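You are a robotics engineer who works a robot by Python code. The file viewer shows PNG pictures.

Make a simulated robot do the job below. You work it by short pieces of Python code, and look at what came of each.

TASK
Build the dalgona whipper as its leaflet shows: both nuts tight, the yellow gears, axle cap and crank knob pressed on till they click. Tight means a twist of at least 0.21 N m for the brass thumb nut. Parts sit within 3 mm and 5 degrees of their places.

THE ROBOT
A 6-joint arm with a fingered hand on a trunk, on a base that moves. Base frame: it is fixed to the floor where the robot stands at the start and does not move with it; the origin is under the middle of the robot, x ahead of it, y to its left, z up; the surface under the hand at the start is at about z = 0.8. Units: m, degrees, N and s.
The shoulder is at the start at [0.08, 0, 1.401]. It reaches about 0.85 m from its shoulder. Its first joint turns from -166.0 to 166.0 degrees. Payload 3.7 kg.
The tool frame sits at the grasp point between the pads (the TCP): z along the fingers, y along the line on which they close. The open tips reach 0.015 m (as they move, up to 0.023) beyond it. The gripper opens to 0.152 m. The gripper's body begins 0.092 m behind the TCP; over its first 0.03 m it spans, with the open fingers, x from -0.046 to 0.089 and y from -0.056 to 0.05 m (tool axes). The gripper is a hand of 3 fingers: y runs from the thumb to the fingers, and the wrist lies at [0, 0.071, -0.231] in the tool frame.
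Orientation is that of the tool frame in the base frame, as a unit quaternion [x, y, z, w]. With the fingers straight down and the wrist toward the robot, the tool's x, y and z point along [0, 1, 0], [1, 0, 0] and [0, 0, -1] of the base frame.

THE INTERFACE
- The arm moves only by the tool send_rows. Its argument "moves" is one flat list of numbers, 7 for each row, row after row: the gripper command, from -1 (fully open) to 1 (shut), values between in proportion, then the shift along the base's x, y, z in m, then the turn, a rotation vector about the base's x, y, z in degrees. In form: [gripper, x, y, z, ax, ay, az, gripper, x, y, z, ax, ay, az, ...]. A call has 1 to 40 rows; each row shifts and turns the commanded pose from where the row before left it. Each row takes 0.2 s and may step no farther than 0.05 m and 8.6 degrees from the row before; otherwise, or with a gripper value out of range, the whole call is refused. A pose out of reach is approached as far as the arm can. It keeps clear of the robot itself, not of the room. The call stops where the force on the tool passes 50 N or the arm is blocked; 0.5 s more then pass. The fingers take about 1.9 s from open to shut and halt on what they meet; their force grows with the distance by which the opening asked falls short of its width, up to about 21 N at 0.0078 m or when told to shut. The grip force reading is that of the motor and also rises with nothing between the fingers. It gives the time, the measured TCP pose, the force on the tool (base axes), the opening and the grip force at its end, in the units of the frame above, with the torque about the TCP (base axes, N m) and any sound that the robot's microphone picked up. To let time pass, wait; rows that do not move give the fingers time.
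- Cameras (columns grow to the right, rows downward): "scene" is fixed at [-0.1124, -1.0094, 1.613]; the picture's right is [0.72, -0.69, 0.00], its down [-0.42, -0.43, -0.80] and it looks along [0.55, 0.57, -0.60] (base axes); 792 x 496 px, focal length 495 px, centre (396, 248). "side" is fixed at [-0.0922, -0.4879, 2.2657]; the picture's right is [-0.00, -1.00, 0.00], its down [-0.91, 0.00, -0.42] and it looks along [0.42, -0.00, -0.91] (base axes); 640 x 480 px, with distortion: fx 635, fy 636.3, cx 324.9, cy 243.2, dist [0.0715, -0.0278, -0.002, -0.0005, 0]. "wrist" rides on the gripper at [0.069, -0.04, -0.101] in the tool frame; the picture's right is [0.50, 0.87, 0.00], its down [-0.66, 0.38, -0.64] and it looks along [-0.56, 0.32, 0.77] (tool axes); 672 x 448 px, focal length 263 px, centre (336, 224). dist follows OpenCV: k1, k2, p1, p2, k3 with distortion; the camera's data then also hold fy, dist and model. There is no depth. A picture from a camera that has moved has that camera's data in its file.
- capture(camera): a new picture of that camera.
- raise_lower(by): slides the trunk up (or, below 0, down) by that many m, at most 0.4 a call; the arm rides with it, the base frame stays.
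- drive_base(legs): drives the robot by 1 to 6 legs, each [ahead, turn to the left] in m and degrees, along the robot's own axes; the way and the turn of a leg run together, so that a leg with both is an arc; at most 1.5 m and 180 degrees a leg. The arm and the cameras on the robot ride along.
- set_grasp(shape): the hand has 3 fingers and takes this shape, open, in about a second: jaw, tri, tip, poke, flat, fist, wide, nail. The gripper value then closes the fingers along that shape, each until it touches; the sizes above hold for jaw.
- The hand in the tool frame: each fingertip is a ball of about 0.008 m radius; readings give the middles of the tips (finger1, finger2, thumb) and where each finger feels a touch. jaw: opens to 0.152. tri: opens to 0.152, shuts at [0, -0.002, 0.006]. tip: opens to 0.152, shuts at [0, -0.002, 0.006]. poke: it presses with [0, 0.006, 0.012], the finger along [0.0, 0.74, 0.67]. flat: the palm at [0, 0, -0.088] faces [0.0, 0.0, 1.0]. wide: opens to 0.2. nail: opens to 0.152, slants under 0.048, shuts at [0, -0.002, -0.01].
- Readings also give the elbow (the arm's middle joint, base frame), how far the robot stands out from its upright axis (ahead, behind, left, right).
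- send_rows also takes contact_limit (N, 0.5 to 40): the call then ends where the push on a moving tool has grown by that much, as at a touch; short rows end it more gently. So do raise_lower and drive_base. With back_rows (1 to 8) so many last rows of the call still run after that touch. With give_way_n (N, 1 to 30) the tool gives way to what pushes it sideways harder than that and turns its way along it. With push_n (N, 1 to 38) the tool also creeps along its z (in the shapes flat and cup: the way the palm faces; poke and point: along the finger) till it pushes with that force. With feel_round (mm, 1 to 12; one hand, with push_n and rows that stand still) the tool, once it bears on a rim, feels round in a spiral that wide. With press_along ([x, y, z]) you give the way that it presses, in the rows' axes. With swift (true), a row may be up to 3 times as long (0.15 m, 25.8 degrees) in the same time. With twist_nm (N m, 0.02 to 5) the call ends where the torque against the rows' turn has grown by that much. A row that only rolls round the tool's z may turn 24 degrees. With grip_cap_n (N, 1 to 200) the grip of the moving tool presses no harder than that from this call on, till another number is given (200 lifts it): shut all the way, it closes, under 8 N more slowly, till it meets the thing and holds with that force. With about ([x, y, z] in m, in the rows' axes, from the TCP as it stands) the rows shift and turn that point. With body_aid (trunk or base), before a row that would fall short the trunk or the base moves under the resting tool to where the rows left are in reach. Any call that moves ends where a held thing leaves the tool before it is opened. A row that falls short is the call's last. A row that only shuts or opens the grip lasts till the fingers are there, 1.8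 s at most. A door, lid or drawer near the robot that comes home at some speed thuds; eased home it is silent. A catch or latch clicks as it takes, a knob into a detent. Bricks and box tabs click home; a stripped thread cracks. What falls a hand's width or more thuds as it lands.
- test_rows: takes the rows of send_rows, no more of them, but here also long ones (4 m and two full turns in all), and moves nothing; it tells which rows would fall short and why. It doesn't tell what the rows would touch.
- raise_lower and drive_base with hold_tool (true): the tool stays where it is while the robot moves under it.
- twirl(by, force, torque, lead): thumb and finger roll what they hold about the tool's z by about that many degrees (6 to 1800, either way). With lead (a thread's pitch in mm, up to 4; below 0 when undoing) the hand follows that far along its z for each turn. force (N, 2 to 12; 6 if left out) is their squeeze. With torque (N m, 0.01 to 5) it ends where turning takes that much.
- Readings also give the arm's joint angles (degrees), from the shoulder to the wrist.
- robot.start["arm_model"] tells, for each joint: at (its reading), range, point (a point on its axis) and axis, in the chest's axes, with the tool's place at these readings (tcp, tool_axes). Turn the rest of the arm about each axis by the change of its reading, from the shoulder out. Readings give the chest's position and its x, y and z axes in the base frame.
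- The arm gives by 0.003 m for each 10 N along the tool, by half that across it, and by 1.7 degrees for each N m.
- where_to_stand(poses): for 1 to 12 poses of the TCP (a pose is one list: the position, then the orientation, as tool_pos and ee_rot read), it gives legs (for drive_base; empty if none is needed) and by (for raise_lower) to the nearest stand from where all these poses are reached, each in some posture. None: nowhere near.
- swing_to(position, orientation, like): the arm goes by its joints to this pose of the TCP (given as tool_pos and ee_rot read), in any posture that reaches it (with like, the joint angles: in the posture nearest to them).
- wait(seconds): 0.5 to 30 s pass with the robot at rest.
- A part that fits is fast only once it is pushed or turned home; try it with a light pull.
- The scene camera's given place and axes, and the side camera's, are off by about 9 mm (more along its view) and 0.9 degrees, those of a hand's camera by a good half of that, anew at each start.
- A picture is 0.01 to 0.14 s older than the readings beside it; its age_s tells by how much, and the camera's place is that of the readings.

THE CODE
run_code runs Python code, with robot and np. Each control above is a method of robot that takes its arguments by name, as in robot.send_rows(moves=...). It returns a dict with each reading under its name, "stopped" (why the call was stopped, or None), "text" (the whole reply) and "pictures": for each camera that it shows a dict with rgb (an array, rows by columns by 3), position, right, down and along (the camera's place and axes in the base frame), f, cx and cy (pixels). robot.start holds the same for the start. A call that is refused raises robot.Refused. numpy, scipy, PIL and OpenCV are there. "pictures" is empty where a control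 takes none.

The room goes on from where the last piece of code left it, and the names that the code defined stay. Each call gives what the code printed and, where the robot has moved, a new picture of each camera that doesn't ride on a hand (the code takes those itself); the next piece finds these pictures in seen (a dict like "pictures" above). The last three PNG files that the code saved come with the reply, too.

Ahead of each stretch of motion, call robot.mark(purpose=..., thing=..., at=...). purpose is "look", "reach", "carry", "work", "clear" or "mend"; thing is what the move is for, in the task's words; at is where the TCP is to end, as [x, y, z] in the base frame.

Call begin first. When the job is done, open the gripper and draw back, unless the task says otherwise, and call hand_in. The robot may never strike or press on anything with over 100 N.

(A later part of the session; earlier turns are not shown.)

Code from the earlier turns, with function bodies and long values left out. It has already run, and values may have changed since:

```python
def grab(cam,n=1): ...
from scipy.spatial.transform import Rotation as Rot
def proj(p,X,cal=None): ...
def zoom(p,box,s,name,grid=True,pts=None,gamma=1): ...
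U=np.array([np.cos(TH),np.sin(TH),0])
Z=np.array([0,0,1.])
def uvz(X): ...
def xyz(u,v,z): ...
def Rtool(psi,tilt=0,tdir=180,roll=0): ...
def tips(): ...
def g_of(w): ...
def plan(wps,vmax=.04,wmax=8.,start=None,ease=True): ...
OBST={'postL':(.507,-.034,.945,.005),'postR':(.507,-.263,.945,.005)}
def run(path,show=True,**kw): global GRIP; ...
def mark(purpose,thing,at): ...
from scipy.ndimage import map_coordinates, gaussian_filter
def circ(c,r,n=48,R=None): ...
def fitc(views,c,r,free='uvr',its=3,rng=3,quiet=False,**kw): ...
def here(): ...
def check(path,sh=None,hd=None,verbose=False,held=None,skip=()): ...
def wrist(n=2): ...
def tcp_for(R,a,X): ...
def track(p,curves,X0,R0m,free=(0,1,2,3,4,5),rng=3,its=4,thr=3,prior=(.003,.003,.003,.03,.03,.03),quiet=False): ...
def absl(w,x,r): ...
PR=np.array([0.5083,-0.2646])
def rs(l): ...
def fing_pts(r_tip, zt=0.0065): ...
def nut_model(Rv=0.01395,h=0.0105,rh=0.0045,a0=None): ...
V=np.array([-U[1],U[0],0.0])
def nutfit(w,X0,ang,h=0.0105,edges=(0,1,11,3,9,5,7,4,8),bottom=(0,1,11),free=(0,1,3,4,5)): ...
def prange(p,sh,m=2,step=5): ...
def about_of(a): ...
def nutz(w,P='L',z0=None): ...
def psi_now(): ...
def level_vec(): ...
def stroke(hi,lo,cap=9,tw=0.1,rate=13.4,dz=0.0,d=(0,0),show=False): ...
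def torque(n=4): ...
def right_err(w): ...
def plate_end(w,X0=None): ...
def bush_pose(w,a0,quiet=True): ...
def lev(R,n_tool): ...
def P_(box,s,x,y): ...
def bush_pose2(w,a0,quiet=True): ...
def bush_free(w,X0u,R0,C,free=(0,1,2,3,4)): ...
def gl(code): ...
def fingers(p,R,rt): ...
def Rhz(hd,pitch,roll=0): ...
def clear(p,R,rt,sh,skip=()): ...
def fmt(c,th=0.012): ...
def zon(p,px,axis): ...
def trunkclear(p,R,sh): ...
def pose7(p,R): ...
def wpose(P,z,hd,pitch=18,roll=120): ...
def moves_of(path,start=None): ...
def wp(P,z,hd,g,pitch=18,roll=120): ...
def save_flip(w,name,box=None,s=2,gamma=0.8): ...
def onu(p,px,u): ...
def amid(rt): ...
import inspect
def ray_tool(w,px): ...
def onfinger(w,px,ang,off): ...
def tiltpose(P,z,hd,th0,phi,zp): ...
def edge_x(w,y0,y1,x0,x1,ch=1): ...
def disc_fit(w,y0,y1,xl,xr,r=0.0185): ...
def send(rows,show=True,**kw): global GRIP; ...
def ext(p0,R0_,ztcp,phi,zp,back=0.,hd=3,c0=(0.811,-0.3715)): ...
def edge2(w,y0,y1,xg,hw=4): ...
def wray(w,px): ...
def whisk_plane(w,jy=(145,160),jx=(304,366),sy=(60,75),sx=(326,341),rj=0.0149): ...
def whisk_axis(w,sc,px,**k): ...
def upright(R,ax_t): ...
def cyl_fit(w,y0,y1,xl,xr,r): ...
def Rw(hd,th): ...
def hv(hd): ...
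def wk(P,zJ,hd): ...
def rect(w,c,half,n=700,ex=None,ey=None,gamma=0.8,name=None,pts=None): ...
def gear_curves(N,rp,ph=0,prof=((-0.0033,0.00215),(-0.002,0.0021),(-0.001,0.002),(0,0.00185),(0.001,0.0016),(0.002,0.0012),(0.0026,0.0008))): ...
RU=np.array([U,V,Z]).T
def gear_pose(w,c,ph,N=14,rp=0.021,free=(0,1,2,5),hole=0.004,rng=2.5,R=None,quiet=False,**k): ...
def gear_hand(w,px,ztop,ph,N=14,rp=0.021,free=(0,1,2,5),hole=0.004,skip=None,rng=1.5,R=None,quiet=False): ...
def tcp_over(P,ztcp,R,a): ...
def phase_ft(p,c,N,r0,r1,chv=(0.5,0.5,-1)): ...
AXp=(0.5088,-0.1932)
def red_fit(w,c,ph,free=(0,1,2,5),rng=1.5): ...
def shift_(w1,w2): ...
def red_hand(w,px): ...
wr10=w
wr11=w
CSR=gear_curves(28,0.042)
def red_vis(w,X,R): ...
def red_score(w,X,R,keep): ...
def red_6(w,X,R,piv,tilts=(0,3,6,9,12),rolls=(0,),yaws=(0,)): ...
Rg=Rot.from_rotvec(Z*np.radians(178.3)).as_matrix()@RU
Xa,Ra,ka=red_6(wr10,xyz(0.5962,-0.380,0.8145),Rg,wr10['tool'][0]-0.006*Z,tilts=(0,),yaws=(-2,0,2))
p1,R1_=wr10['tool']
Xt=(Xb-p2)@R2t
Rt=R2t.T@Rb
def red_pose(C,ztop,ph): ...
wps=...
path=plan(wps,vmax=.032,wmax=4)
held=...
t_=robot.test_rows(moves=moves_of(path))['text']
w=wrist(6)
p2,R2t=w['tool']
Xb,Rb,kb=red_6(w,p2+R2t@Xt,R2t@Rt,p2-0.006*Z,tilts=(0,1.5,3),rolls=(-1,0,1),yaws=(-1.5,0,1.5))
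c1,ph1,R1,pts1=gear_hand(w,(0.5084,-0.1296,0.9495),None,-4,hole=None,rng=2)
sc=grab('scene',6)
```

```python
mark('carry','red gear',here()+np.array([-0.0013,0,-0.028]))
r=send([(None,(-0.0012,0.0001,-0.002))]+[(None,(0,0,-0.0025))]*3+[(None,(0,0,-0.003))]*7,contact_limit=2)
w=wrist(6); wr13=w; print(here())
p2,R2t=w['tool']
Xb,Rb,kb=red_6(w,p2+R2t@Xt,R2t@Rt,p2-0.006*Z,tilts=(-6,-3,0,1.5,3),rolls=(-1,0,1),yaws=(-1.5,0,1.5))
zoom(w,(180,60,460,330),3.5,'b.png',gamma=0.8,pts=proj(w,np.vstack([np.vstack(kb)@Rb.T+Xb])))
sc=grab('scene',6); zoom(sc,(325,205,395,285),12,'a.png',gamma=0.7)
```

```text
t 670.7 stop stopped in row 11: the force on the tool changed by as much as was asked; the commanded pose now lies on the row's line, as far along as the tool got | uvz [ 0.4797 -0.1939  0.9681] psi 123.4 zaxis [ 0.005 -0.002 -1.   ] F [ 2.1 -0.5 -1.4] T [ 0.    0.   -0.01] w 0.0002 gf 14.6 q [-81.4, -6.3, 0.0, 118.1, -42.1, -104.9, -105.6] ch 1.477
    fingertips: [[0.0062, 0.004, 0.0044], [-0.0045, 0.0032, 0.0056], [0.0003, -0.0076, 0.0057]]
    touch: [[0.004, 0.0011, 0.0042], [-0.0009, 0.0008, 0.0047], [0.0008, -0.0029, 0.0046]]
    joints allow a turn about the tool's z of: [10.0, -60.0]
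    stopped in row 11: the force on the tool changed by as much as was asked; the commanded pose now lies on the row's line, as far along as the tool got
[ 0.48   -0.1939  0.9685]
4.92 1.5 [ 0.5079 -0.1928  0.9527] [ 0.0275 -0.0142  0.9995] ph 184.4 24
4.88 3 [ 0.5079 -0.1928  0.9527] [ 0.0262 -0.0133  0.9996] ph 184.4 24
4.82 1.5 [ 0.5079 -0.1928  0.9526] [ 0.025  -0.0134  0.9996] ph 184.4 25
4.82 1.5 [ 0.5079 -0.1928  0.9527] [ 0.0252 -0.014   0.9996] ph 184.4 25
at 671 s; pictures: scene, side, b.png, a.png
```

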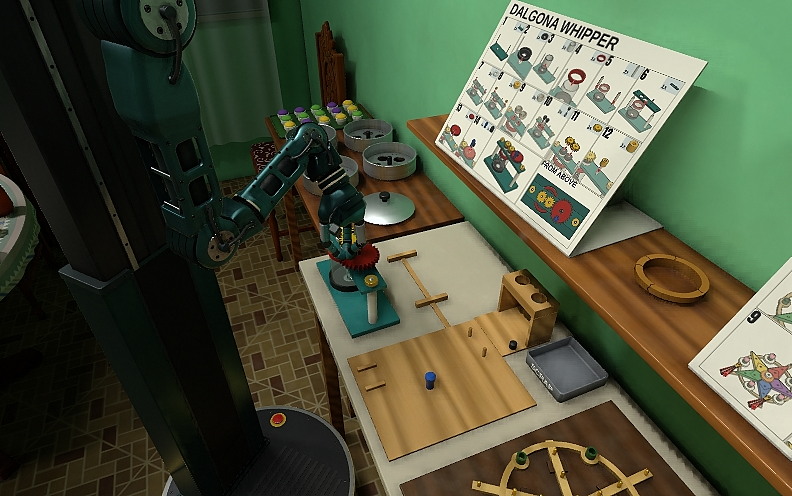

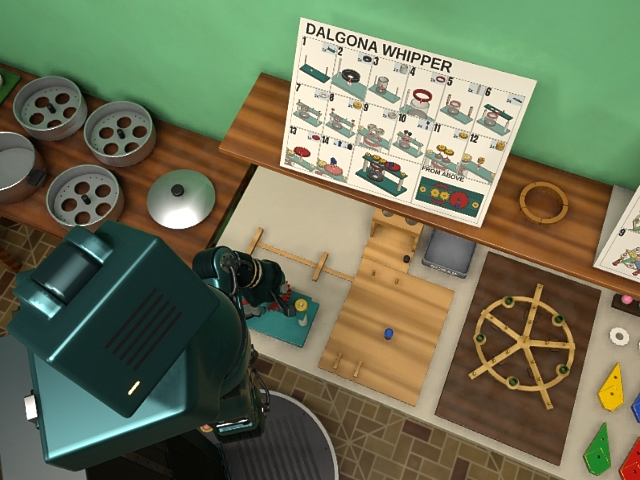

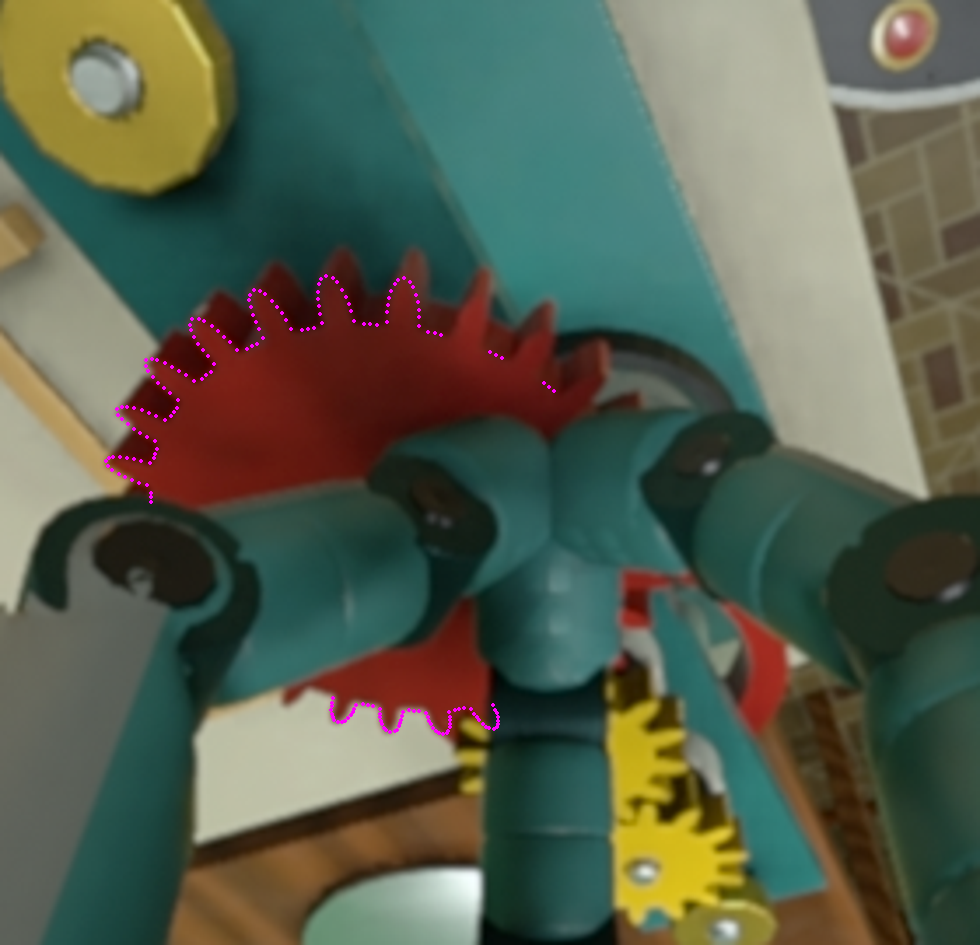

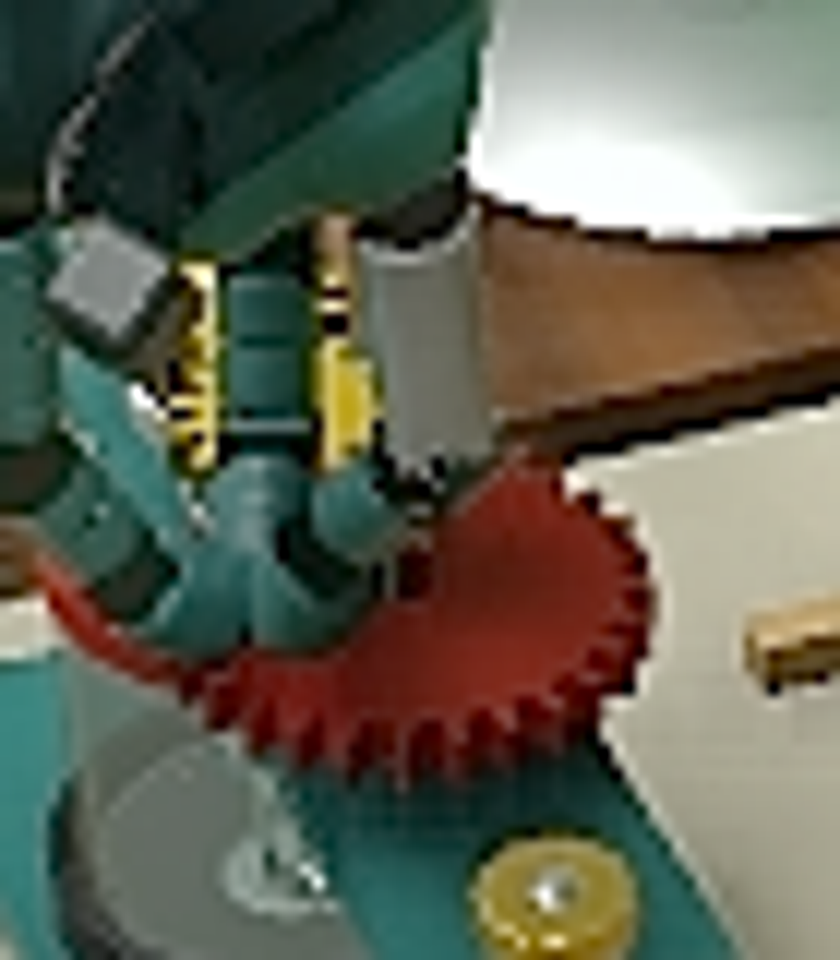

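```python
print(here(), psi_now(), tips() if True else None)
w=wrist('rg10')
import inspect
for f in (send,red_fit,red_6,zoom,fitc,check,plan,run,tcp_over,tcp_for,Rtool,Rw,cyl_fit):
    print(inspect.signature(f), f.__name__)
print(OBST.keys())
```

```text
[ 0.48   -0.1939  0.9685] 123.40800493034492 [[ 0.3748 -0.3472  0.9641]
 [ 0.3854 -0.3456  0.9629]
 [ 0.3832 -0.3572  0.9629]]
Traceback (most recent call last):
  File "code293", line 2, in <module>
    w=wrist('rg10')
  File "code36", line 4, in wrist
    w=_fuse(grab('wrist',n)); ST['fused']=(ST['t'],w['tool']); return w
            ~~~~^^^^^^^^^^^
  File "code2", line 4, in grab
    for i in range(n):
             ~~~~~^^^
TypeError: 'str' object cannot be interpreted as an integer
at 671 s; pictures: none, as the robot has not moved
```

```python
w=wrist(4); wr10=w
import inspect
print(OBST.keys())
print(w.keys())
from PIL import Image
Image.fromarray(np.clip(w['rgb'],0,255).astype(np.uint8)).resize((1344,896),Image.LANCZOS).save('w.png')
```

```text
dict_keys(['postL', 'postR', 'rack', 'knob', 'wall', 'seat', 'cup', 'tubeL', 'peg1', 'peg2', 'tubeR', 'plate', 'axle', 'nutL', 'nutR', 'bush1', 'bush2', 'wh1', 'st1', 'wh2', 'st2', 'g2', 'g1', 'spacer'])
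dict_keys(['position', 'right', 'down', 'along', 'f', 'cx', 'cy', 'age_s', 'rgb', 'name', 'raw', 'tool'])
at 671 s; pictures: w.png
```

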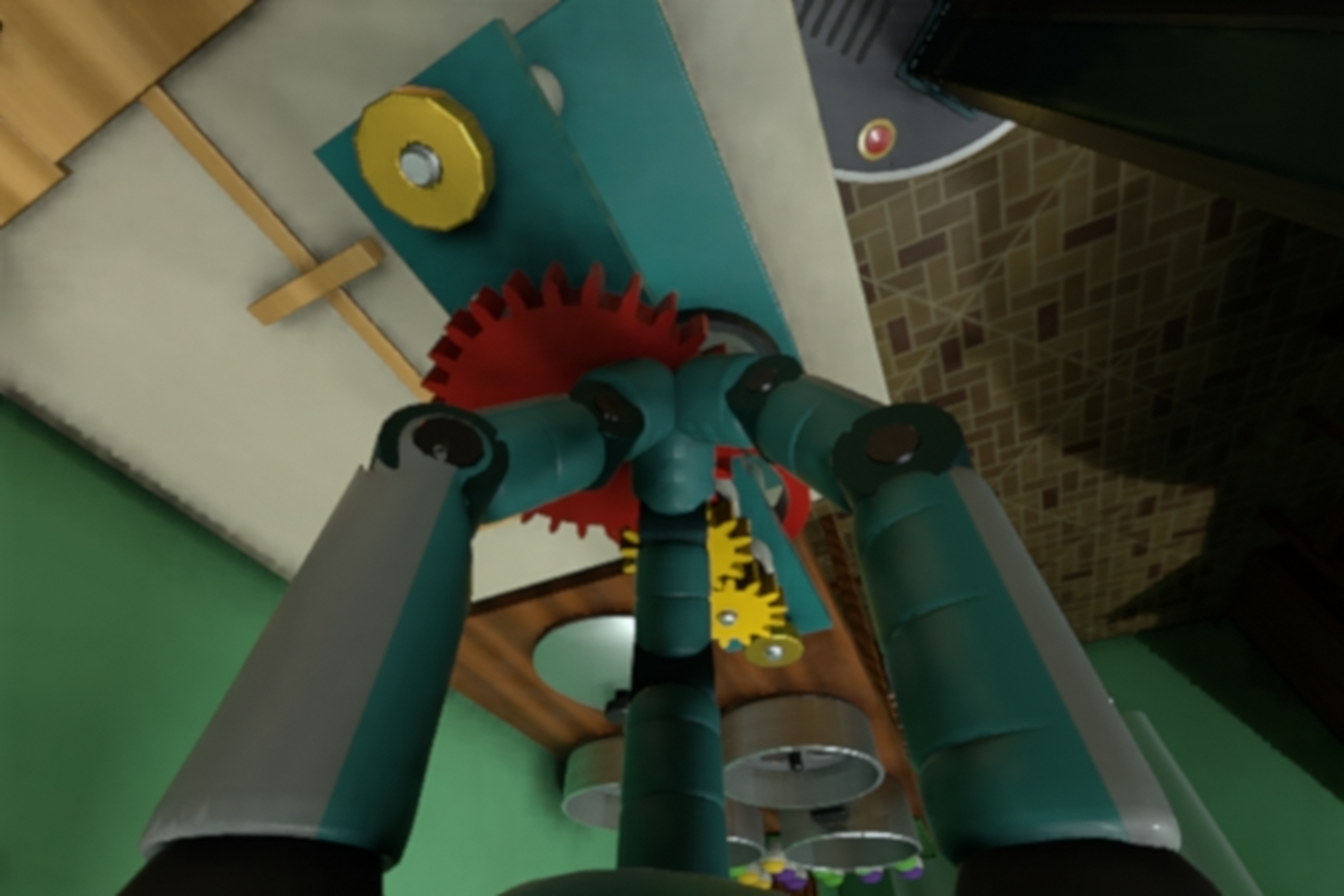

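```python
mark('carry','red gear',(0.481,-0.1939,0.965))
r=send([(None,(0.001,0,-0.0005)),(None,(0,0,-0.001)),(None,(0,0,-0.001)),(None,(0,0,-0.001)),(None,(0,0,-0.001))],contact_limit=4)
print(here())
w=wrist(4); wr11=w
Image.fromarray(np.clip(w['rgb'],0,255).astype(np.uint8)).resize((1344,896),Image.LANCZOS).save('w.png')
```

```text
t 672.2 stop None | uvz [ 0.4808 -0.1936  0.9653] psi 123.4 zaxis [ 0.005 -0.002 -1.   ] F [-0.  -0.2  0.3] T [-0.007  0.019 -0.05 ] w 0.0001 gf 15.3 q [-81.4, -6.4, 0.0, 117.3, -41.9, -104.3, -105.1] ch 1.477
    fingertips: [[0.0076, 0.0042, 0.0048], [-0.0045, 0.0032, 0.0056], [-0.0001, -0.0059, 0.0046]]
    touch: [[0.0048, 0.0018, 0.0054], [-0.0011, 0.0012, 0.0047], [0.0004, -0.0028, 0.0048]]
    joints allow a turn about the tool's z of: [10.0, -60.0]
[ 0.4808 -0.1936  0.9653]
at 672 s; pictures: scene, side, w.png
```

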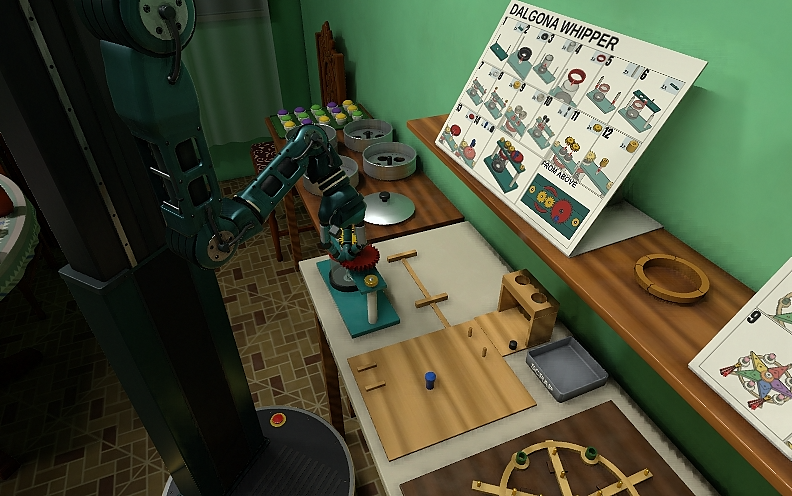

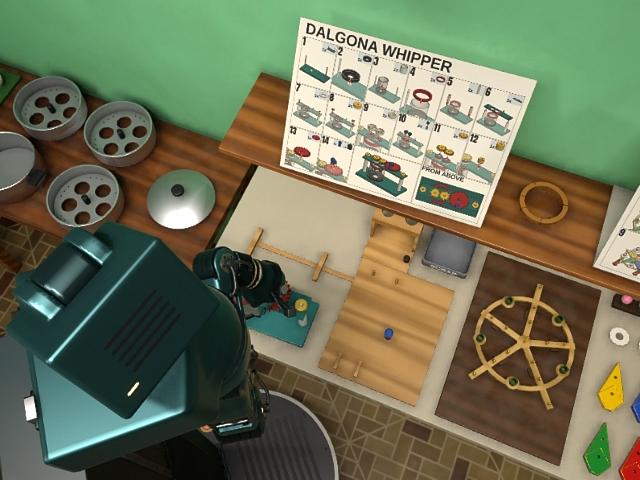

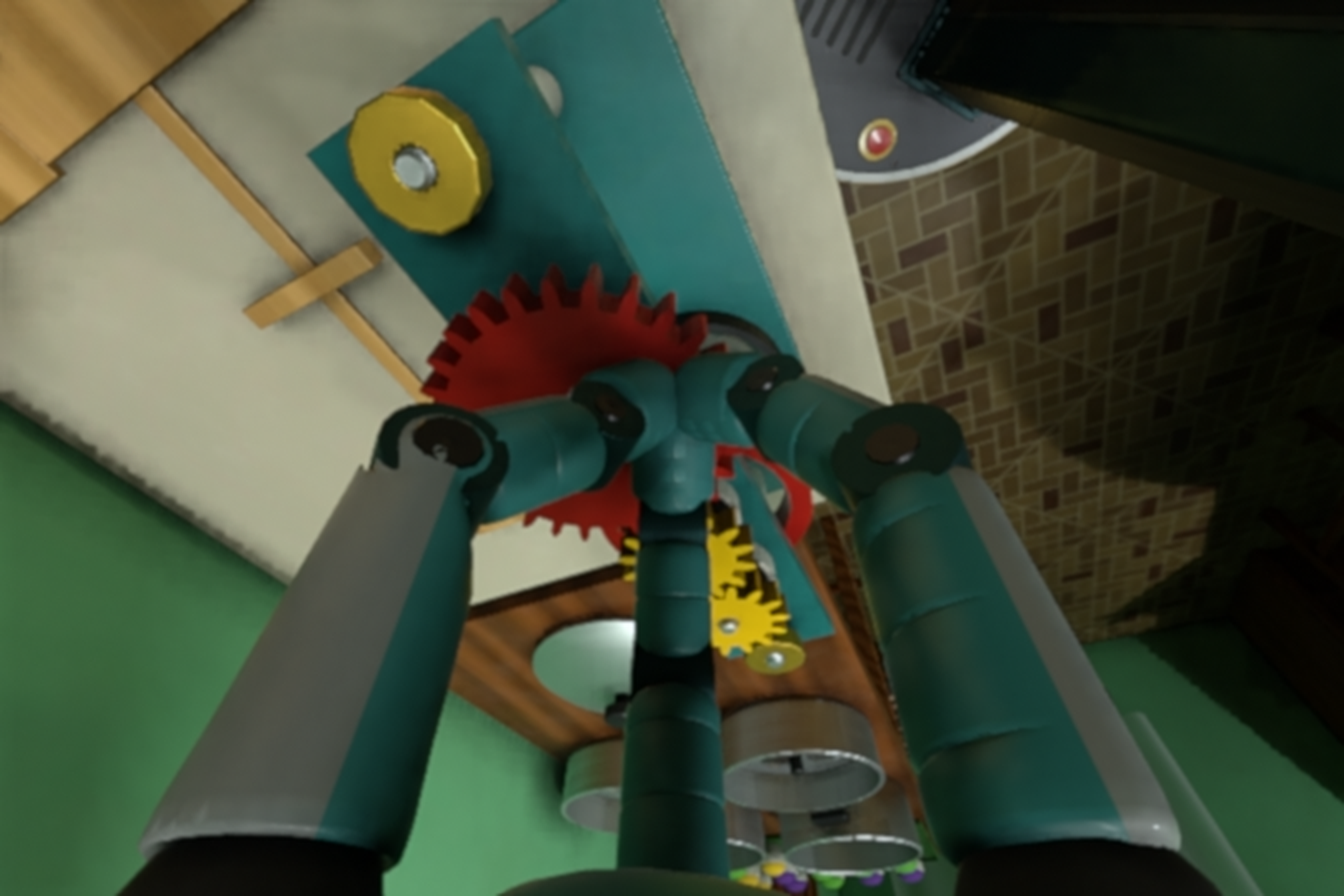

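```python
r=send([(None,(0,0,-0.001)),(None,(0,0,-0.001)),(None,(0,0,-0.001))],contact_limit=2)
print(here())
```

```text
t 673.4 stop stopped in row 3: the force on the tool changed by as much as was asked; the commanded pose now lies on the row's line, as far along as the tool got | uvz [ 0.4806 -0.1921  0.9642] psi 123.4 zaxis [ 0.01  -0.002 -1.   ] F [ 1.4 -0.2  1.4] T [-0.011  0.028 -0.02 ] w 0.0001 gf 15.5 q [-81.4, -6.5, 0.0, 117.2, -41.9, -104.1, -105.0] ch 1.477
    fingertips: [[0.0076, 0.0042, 0.0048], [-0.0048, 0.0022, 0.0048], [-0.0001, -0.0059, 0.0046]]
    touch: [[0.0034, 0.0016, 0.0045], [-0.0004, 0.0011, 0.0054], [0.0007, -0.0034, 0.0044]]
    joints allow a turn about the tool's z of: [10.0, -60.0]
    stopped in row 3: the force on the tool changed by as much as was asked; the commanded pose now lies on the row's line, as far along as the tool got
[ 0.4806 -0.1921  0.9642]
at 673 s; pictures: scene, side
```

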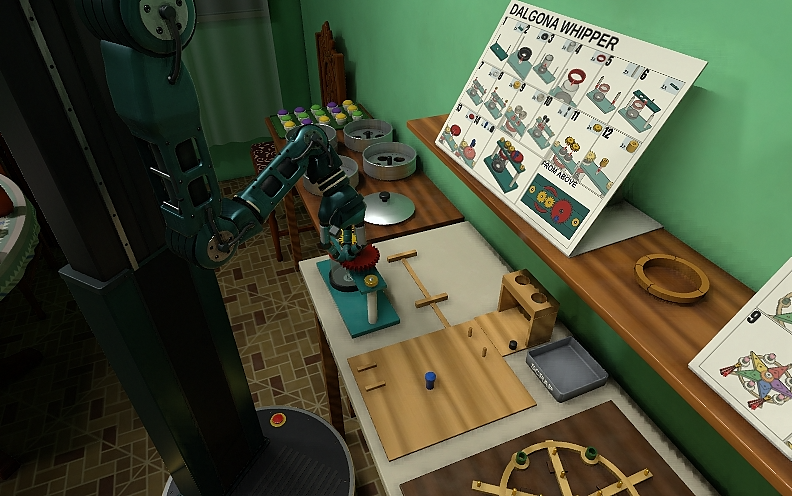

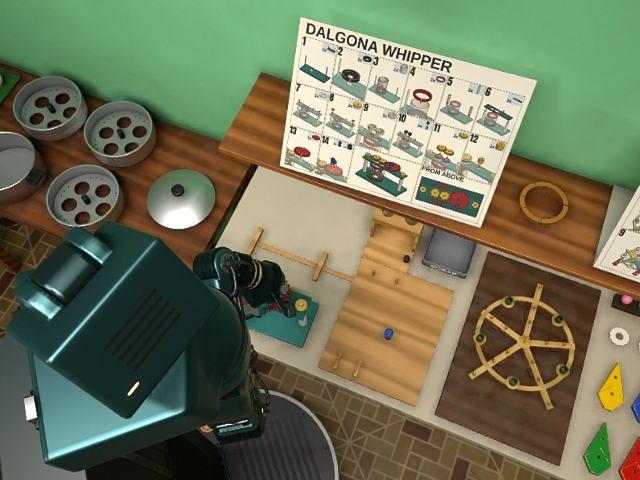

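```python
mark('clear','red gear',(0.480,-0.195,1.0))
g=g_of(0.024)
r=send([(g,(0,0,0)),(g,(0,0,0.006)),(g,(0,-0.001,0.014)),(g,(0,-0.002,0.012))])
w=wrist(6); wr12=w
Image.fromarray(np.clip(w['rgb'],0,255).astype(np.uint8)).resize((1344,896),Image.LANCZOS).save('w.png')
```

```text
t 675.5 stop None | uvz [ 0.4808 -0.1972  0.9947] psi 123.4 zaxis [ 0.01  -0.002 -1.   ] F [ 0.4 -0.2 -0.3] T [ 0.004 -0.009 -0.01 ] w 0.025 gf 0.1 q [-80.7, -5.2, 0.0, 123.0, -43.1, -108.8, -110.4] ch 1.477
    fingertips: [[0.0161, 0.01, 0.0055], [-0.0172, 0.0101, 0.0052], [0.0001, -0.0199, 0.0056]]
    joints allow a turn about the tool's z of: [10.0, -60.0]
at 675 s; pictures: scene, side, w.png
```

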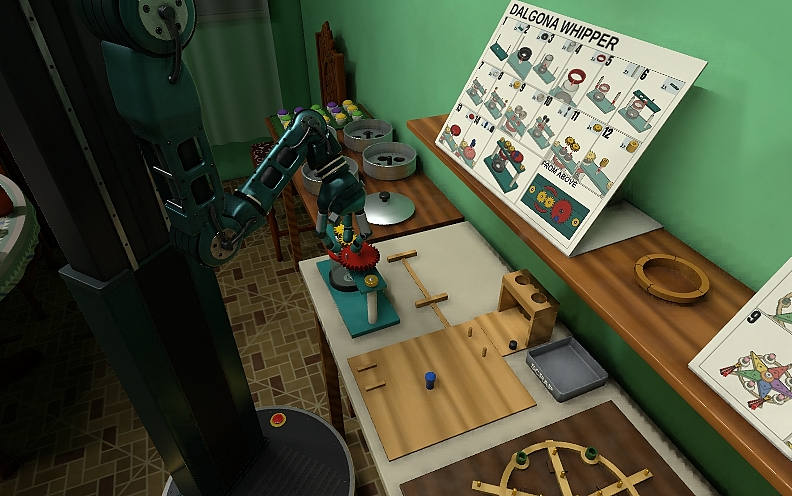

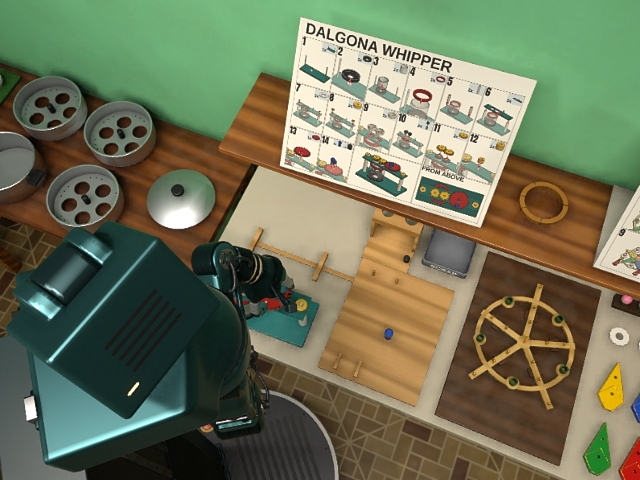

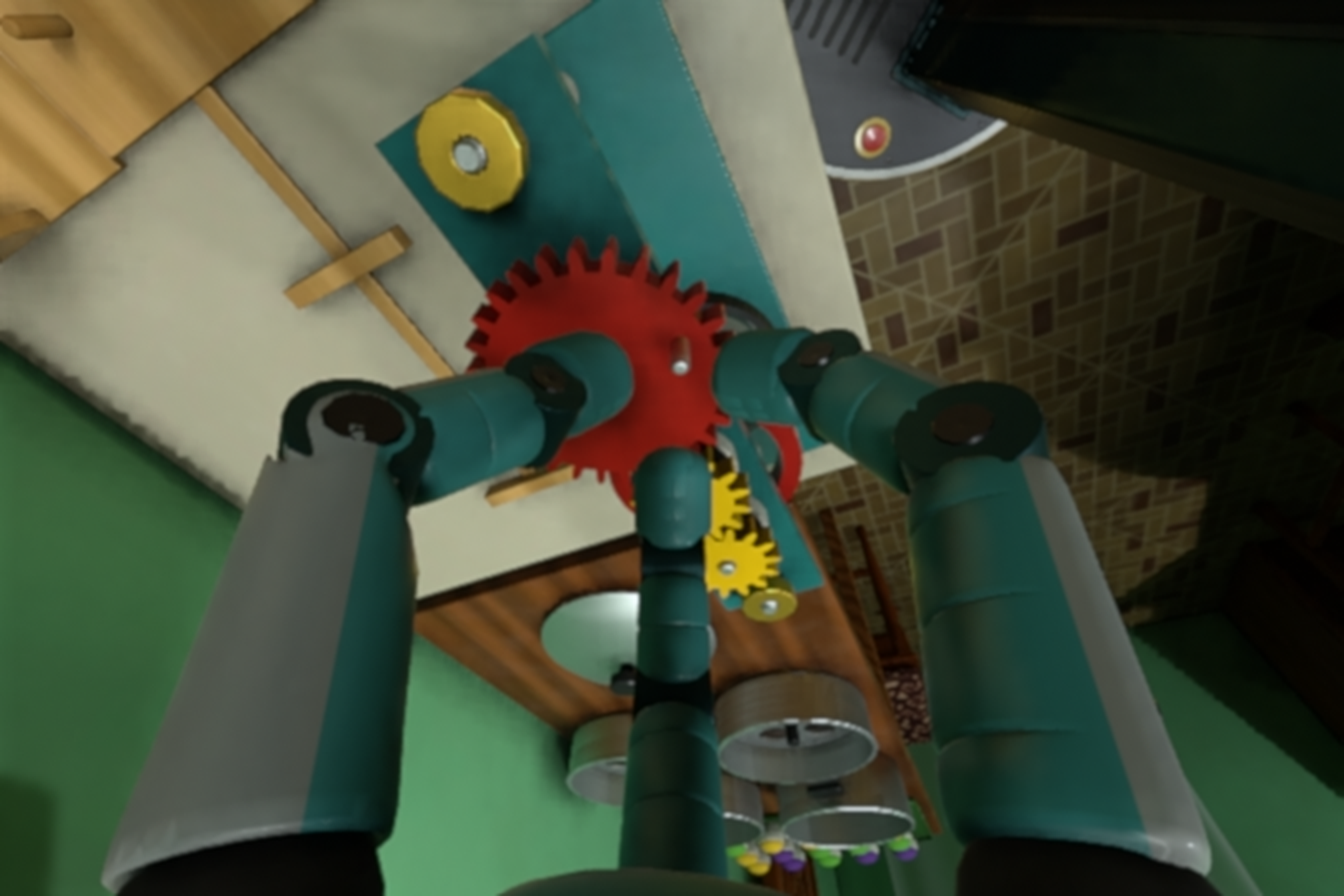

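```python
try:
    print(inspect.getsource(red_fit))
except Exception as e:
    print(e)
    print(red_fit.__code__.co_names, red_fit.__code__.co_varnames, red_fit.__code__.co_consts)
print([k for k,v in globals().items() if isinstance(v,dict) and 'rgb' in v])
sd=grab('side',12)
print(type(sd),len(sd))
```

```text
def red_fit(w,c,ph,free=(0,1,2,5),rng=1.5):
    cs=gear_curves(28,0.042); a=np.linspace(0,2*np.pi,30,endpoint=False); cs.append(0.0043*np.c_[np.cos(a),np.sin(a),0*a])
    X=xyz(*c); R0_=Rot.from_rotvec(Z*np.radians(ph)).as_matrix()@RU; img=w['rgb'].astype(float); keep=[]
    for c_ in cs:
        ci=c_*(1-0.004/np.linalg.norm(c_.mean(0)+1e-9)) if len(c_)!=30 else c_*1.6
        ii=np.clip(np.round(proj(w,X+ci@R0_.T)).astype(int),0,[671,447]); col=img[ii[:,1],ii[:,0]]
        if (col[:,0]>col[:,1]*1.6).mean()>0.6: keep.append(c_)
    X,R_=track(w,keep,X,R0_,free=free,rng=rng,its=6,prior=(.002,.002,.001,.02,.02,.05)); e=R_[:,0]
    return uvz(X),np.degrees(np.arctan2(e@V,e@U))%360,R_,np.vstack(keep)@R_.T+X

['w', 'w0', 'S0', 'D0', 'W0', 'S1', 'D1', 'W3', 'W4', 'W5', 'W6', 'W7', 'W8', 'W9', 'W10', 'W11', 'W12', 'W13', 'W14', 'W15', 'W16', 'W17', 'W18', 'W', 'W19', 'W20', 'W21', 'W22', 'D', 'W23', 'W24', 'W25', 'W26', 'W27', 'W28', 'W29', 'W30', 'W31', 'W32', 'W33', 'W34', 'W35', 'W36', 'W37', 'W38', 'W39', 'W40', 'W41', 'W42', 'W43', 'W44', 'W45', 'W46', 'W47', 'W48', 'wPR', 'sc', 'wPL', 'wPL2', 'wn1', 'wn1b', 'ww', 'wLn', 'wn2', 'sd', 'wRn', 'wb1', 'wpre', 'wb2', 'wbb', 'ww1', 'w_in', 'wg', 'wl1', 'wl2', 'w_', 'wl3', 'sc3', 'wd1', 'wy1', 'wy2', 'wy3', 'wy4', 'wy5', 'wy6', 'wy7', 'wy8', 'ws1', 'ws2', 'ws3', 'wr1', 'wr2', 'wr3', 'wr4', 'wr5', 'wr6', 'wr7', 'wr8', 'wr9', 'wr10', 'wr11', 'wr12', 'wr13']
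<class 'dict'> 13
at 675 s; pictures: none, as the robot has not moved
```

```python
for z in (0.9485,):
    c,ph,R_,P=red_fit(wr12,(0.5088,-0.1932,z),183,free=(0,1,2,3,4,5))
    print(c,ph,'tilt',np.degrees(np.arccos(R_[2,2])))
for ph0 in (178,180,183,186):
    c,ph,R_,P=red_fit(wr12,(0.5088,-0.1932,0.9485),ph0)
    print(c,ph)
zoom(wr12,(220,100,400,260),6,'a.png',grid=False,pts=proj(wr12,P))
sc=grab('scene',16)
zoom(sc,(430,100,620,260),6,'b.png',grid=False)
zoom(sd,(275,130,500,235),6,'c.png',grid=False)
```

```text
track n [283] / 303 med 0.67 d [  0.1   0.1  -2.8 103.9 -55.7  49.3]
[ 0.5089 -0.193   0.9457] 185.7444125443918 tilt 6.756210867100861
track n [231] / 306 med 0.80 d [-0.8  0.1  3.2  0.   0.  23. ]
[ 0.5081 -0.1934  0.9517] 179.31866009458764
track n [228] / 306 med 0.76 d [ -1.   -0.1   3.6   0.    0.  -11.2]
[ 0.5079 -0.1936  0.9521] 179.35744140233467
track n [267] / 303 med 0.92 d [-1.3 -1.  -0.1  0.   0.  11.8]
[ 0.508  -0.1946  0.9484] 183.67742460825252
track n [331] / 336 med 0.31 d [  1.    0.4   0.4   0.    0.  -10.3]
[ 0.5096 -0.1925  0.9489] 185.40924460483905
at 675 s; pictures: a.png, b.png, c.png
```

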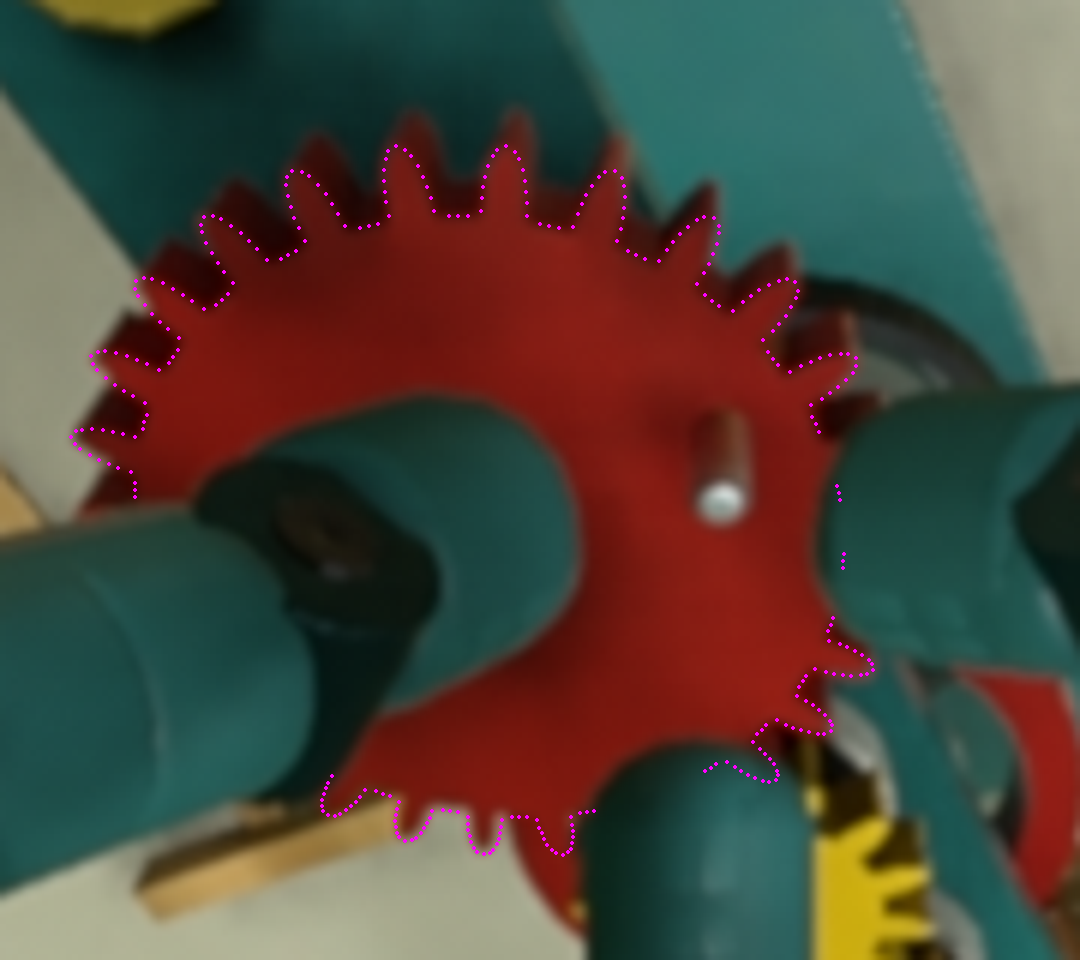

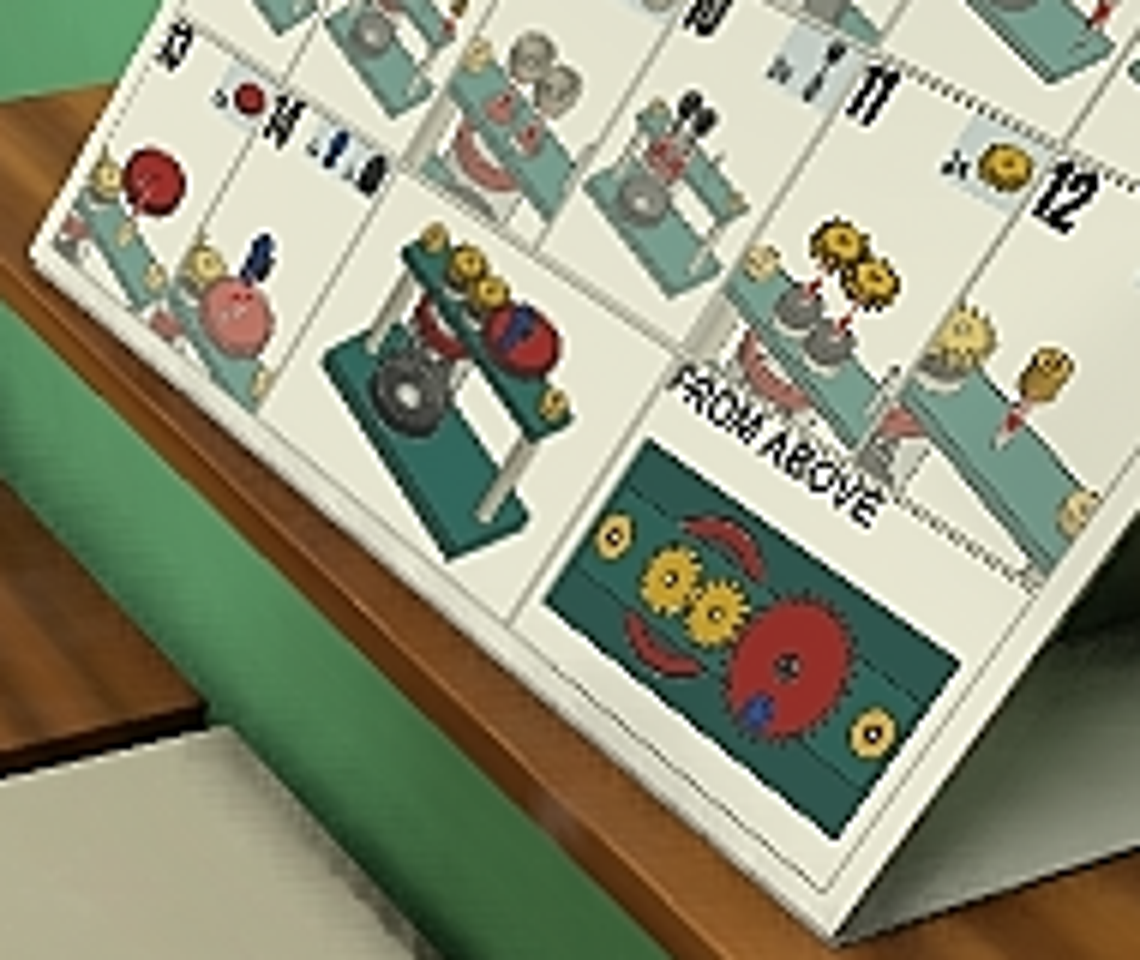

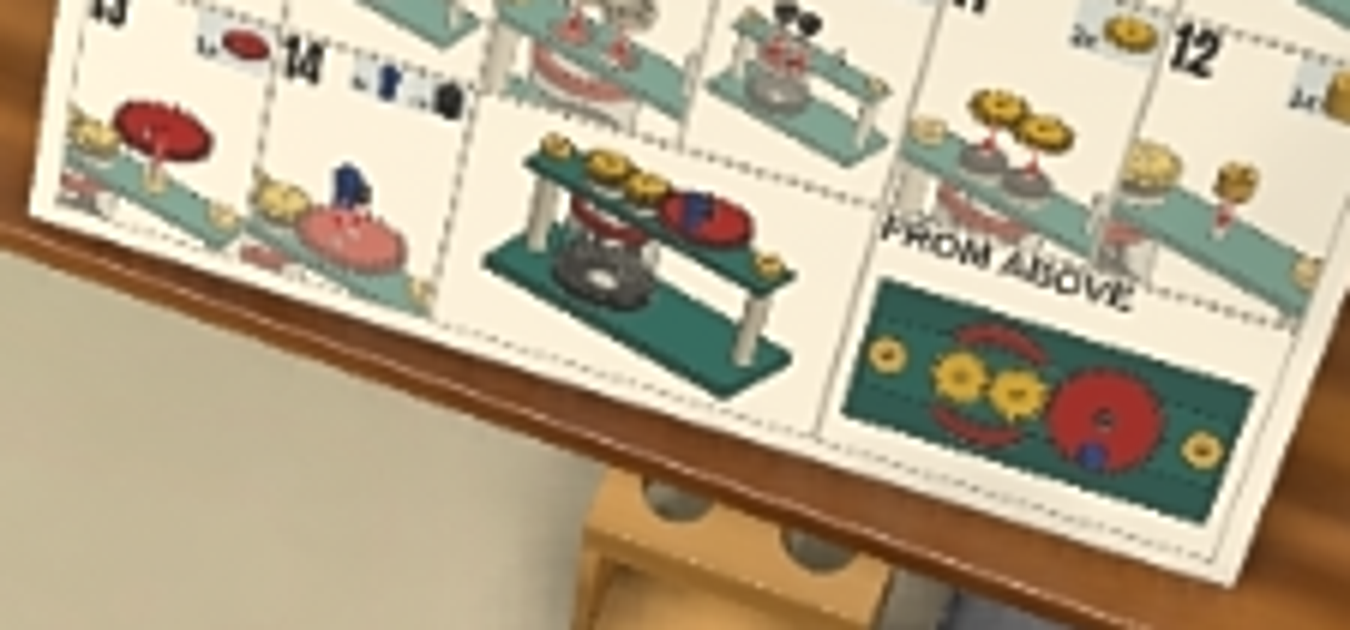

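```python
OBST['red']=(0.509,-0.193,0.046,0.9489) if False else OBST['g1']
print(OBST)
Xc=xyz(0.752,-0.446,0.815)
L=[]
for k,v in list(globals().items()):
    if isinstance(v,dict) and 'rgb' in v and 'position' in v:
        try:
            px=proj(v,Xc[None])[0]; d=(Xc-v['position'])@v['along']
        except Exception as e: continue
        H,Wd=v['rgb'].shape[:2]
        if d>0 and 5<px[0]<Wd-5 and 5<px[1]<H-5: L.append((np.linalg.norm(Xc-v['position'])/v['f'],d/v['f'],k,px.round(0),uvz(v['position']).round(3)))
L.sort(key=lambda a:a[1])
for l in L[:25]: print(round(l[0]*1000,2),round(l[1]*1000,2),*l[2:])
```

```text
{'postL': (0.51, -0.0355, 0.942, 0.004), 'postR': (0.5095, -0.2656, 0.942, 0.004), 'rack': ((0.78, -0.46, 0.8), (0.843, -0.34, 0.911)), 'knob': (0.548, -0.4645, 0.846, 0.011), 'wall': ((0.912, -2, 0), (1.2, 1, 2)), 'seat': (0.5088, -0.1098, 0.832, 0.05), 'cup': (0.509, -0.109, 0.911, 0.0465), 'tubeL': (0.5091, -0.035, 0.915, 0.01), 'peg1': (0.686, -0.382, 0.831, 0.004), 'peg2': (0.6835, -0.4415, 0.831, 0.004), 'tubeR': (0.5086, -0.265, 0.915, 0.01), 'plate': ((0.481, -0.28, 0.915), (0.537, -0.02, 0.925)), 'axle': (0.5088, -0.1932, 0.9625, 0.004), 'nutL': (np.float64(0.5094), np.float64(-0.0343), 0.9375, 0.014), 'nutR': (np.float64(0.5083), np.float64(-0.2646), 0.9375, 0.014), 'bush1': (np.float64(0.5094), np.float64(-0.0882), 0.9325, 0.0207), 'bush2': (np.float64(0.5092), np.float64(-0.1302), 0.9325, 0.0207), 'wh1': (np.float64(0.5094), np.float64(-0.0882), 0.9395, 0.0185), 'st1': (np.float64(0.5094), np.float64(-0.0882), 0.954, 0.004), 'wh2': (np.float64(0.5092), np.float64(-0.1302), 0.9395, 0.0185), 'st2': (np.float64(0.5092), np.float64(-0.1302), 0.954, 0.004), 'g2': (np.float64(0.5092), np.float64(-0.1302), 0.95, 0.024), 'g1': (np.float64(0.5094), np.float64(-0.0882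), 0.95, 0.024), 'spacer': (0.5088, -0.1932, 0.941, 0.011), 'red': (np.float64(0.5094), np.float64(-0.0882), 0.95, 0.024)}
0.55 0.43 wb2 [187.  83.] [ 0.685 -0.429  0.941]
0.77 0.6 W20 [216.  46.] [ 0.678 -0.46   1.004]
0.77 0.6 W21 [216.  46.] [ 0.678 -0.46   1.004]
0.88 0.65 wr3 [ 99. 261.] [ 0.551 -0.45   0.929]
0.99 0.65 wr9 [ 35. 221.] [ 0.528 -0.45   0.947]
0.87 0.66 wr4 [111. 283.] [ 0.549 -0.449  0.922]
0.76 0.68 wn1b [220. 295.] [ 0.641 -0.576  0.921]
0.9 0.69 wr6 [121. 270.] [ 0.547 -0.449  0.932]
0.9 0.69 wr5 [121. 270.] [ 0.548 -0.449  0.933]
0.87 0.69 W19 [253.  37.] [ 0.666 -0.461  1.026]
0.92 0.7 wr2 [113. 243.] [ 0.55  -0.449  0.946]
0.93 0.72 wr1 [121. 237.] [ 0.551 -0.451  0.952]
0.8 0.73 W31 [243. 158.] [ 0.667 -0.517  0.993]
0.8 0.74 W32 [244. 161.] [ 0.667 -0.52   0.993]
0.94 0.75 wr7 [140. 248.] [ 0.548 -0.449  0.953]
0.94 0.75 wr8 [140. 248.] [ 0.548 -0.449  0.953]
0.84 0.79 wn1 [264. 283.] [ 0.622 -0.57   0.944]
1.27 0.84 wy6 [ 46. 295.] [ 0.453 -0.514  0.946]
1.28 0.86 wy5 [ 53. 297.] [ 0.452 -0.519  0.948]
0.93 0.86 W30 [275. 137.] [ 0.655 -0.522  1.026]
0.99 0.89 wy2 [355. 350.] [ 0.52  -0.486  0.922]
1.02 0.89 wn2 [218. 316.] [ 0.578 -0.607  0.942]
1.04 0.97 wy1 [352. 326.] [ 0.516 -0.486  0.947]
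1.55 1.02 wRn [ 45. 156.] [ 0.455 -0.324  1.066]
1.46 1.06 W44 [165. 406.] [ 0.417 -0.61   0.904]
at 675 s; pictures: none, as the robot has not moved
```

```python
OBST['red']=(0.509,-0.193,0.949,0.046); OBST['pin']=(0.4795,-0.1955,0.963,0.0032)
def sheet(names,X,half,s,name,gamma=0.55,pts=None,ncol=3):
    ims=[]
    for k in names:
        v=globals()[k]; px=proj(v,X[None])[0]
        ims.append(zoom(v,(px[0]-half,px[1]-half,px[0]+half,px[1]+half),s,None,gamma=gamma,pts=None if pts is None else proj(v,pts)))
    n=ims[0].size[0]; nr=(len(ims)+ncol-1)//ncol
    S=Image.new('RGB',(n*ncol,n*nr))
    for i,im in enumerate(ims): S.paste(im,((i%ncol)*n,(i//ncol)*n))
    S.save(name)
capv=['wb2','W20','wr3','wn1b','W31','wy2']
sheet(capv,Xc,32,7,'a.png')
```

```text
at 675 s; pictures: a.png
```

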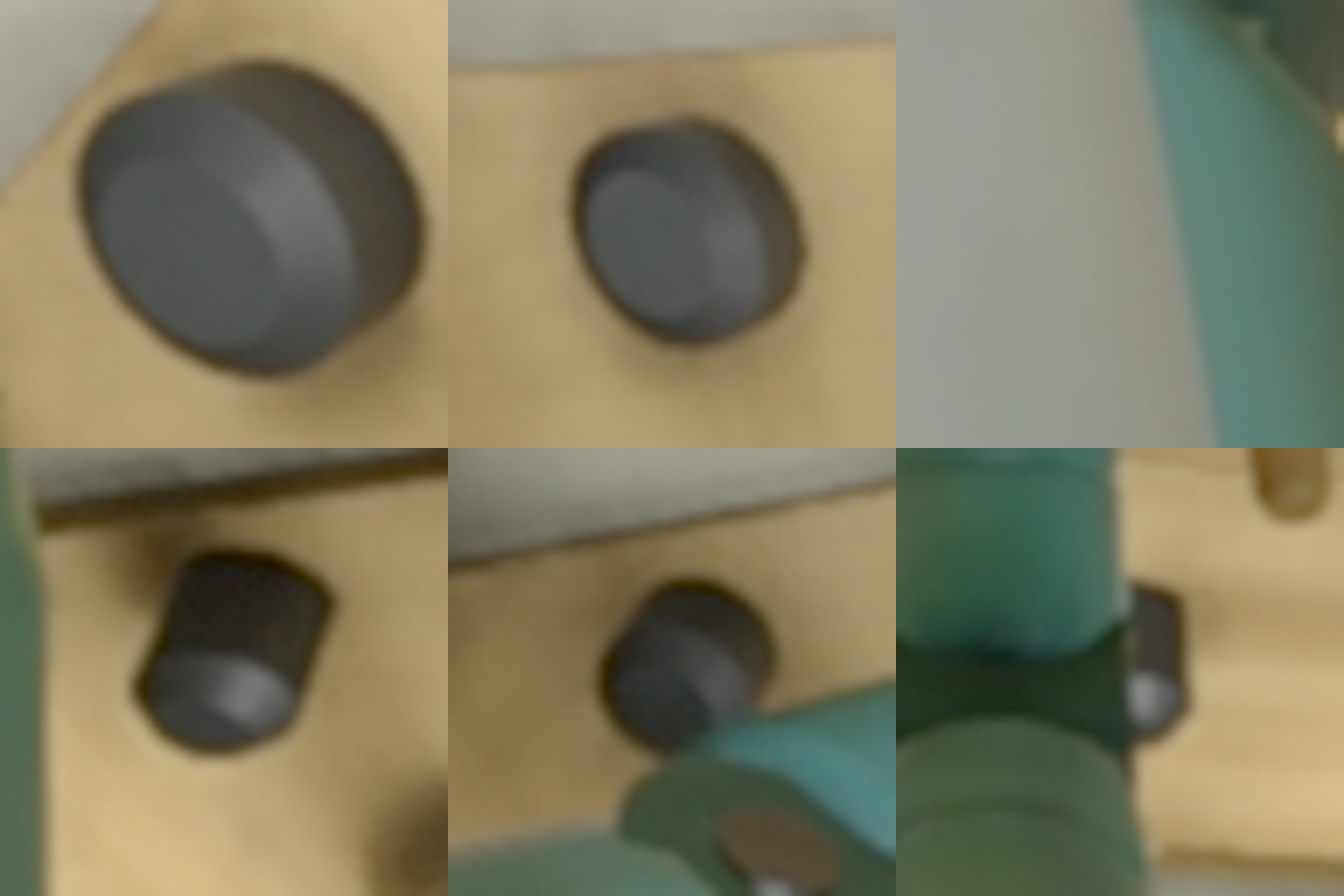

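```python
import cv2
from scipy.spatial import ConvexHull
from scipy.optimize import least_squares
from scipy.ndimage import map_coordinates
def sil_pts(v,X,half=34,thr=None,ch=0,sign=1):
    px=proj(v,X[None])[0]; s=6
    x0,y0=int(px[0]-half),int(px[1]-half)
    x0=max(x0,0);y0=max(y0,0)
    im=v['rgb'][y0:y0+2*half,x0:x0+2*half].astype(np.float32)
    big=cv2.resize(im,None,fx=s,fy=s,interpolation=cv2.INTER_CUBIC)
    a=big[...,0]
    cy,cx=int((px[1]-y0+.5)*s),int((px[0]-x0+.5)*s)
    if thr is None: thr=0.5*(np.median(a)*0.85+18)
    m=(a<thr).astype(np.uint8)
    cs,_=cv2.findContours(m,cv2.RETR_EXTERNAL,cv2.CHAIN_APPROX_NONE)
    c=[c for c in cs if cv2.pointPolygonTest(c,(cx,cy),False)>0]
    c=c[0][:,0,:].astype(float)
    return (c[::6]+.5)/s-.5+np.array([x0,y0])
def hull_d(P2,E):
    h=ConvexHull(P2); return (E@h.equations[:,:2].T+h.equations[:,2]).max(1)
def cap_model(x,c=None):
    u,v,r,z1,r2,z2=x
    return np.vstack([circ((u,v,0.8066),r),circ((u,v,z1),r),circ((u,v,z2),r2)])
nm=['wb2','W20','wn1b','wn1','W19','wn2']
Es={k:sil_pts(globals()[k],Xc) for k in nm}
def f(x): return np.concatenate([hull_d(proj(globals()[k],cap_model(x)),Es[k]) for k in nm])
s=least_squares(f,[0.752,-0.446,0.009,0.819,0.006,0.823],loss='cauchy',f_scale=.5,x_scale=.001); print(s.x.round(4),np.median(np.abs(s.fun))); xc=s.x
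for k in nm:
    s2=least_squares(lambda y:hull_d(proj(globals()[k],cap_model(y)),Es[k]),xc,loss='cauchy',f_scale=.5,x_scale=.001); print(k,s2.x.round(4),np.median(np.abs(s2.fun)).round(2))
sheet(nm,Xc,32,7,'a.png',pts=cap_model(xc))
```

```text
[ 0.7522 -0.4459  0.0079  0.8169  0.0046  0.8208] 0.9555735520526181
wb2 [ 0.7514 -0.4457  0.0077  0.8183  0.0046  0.8208] 0.12
W20 [ 0.7522 -0.4457  0.0078  0.8178  0.0046  0.8208] 0.11
wn1b [ 0.751  -0.4486  0.0073  0.8187  0.0046  0.8216] 10.06
wn1 [ 0.7102 -0.4849  0.005   0.8584  0.0032  0.8602] 5.55
W19 [ 0.7527 -0.4462  0.0077  0.8178  0.0046  0.8208] 0.1
wn2 [ 0.7515 -0.446   0.0072  0.8184  0.0044  0.8214] 0.1
at 675 s; pictures: a.png
```

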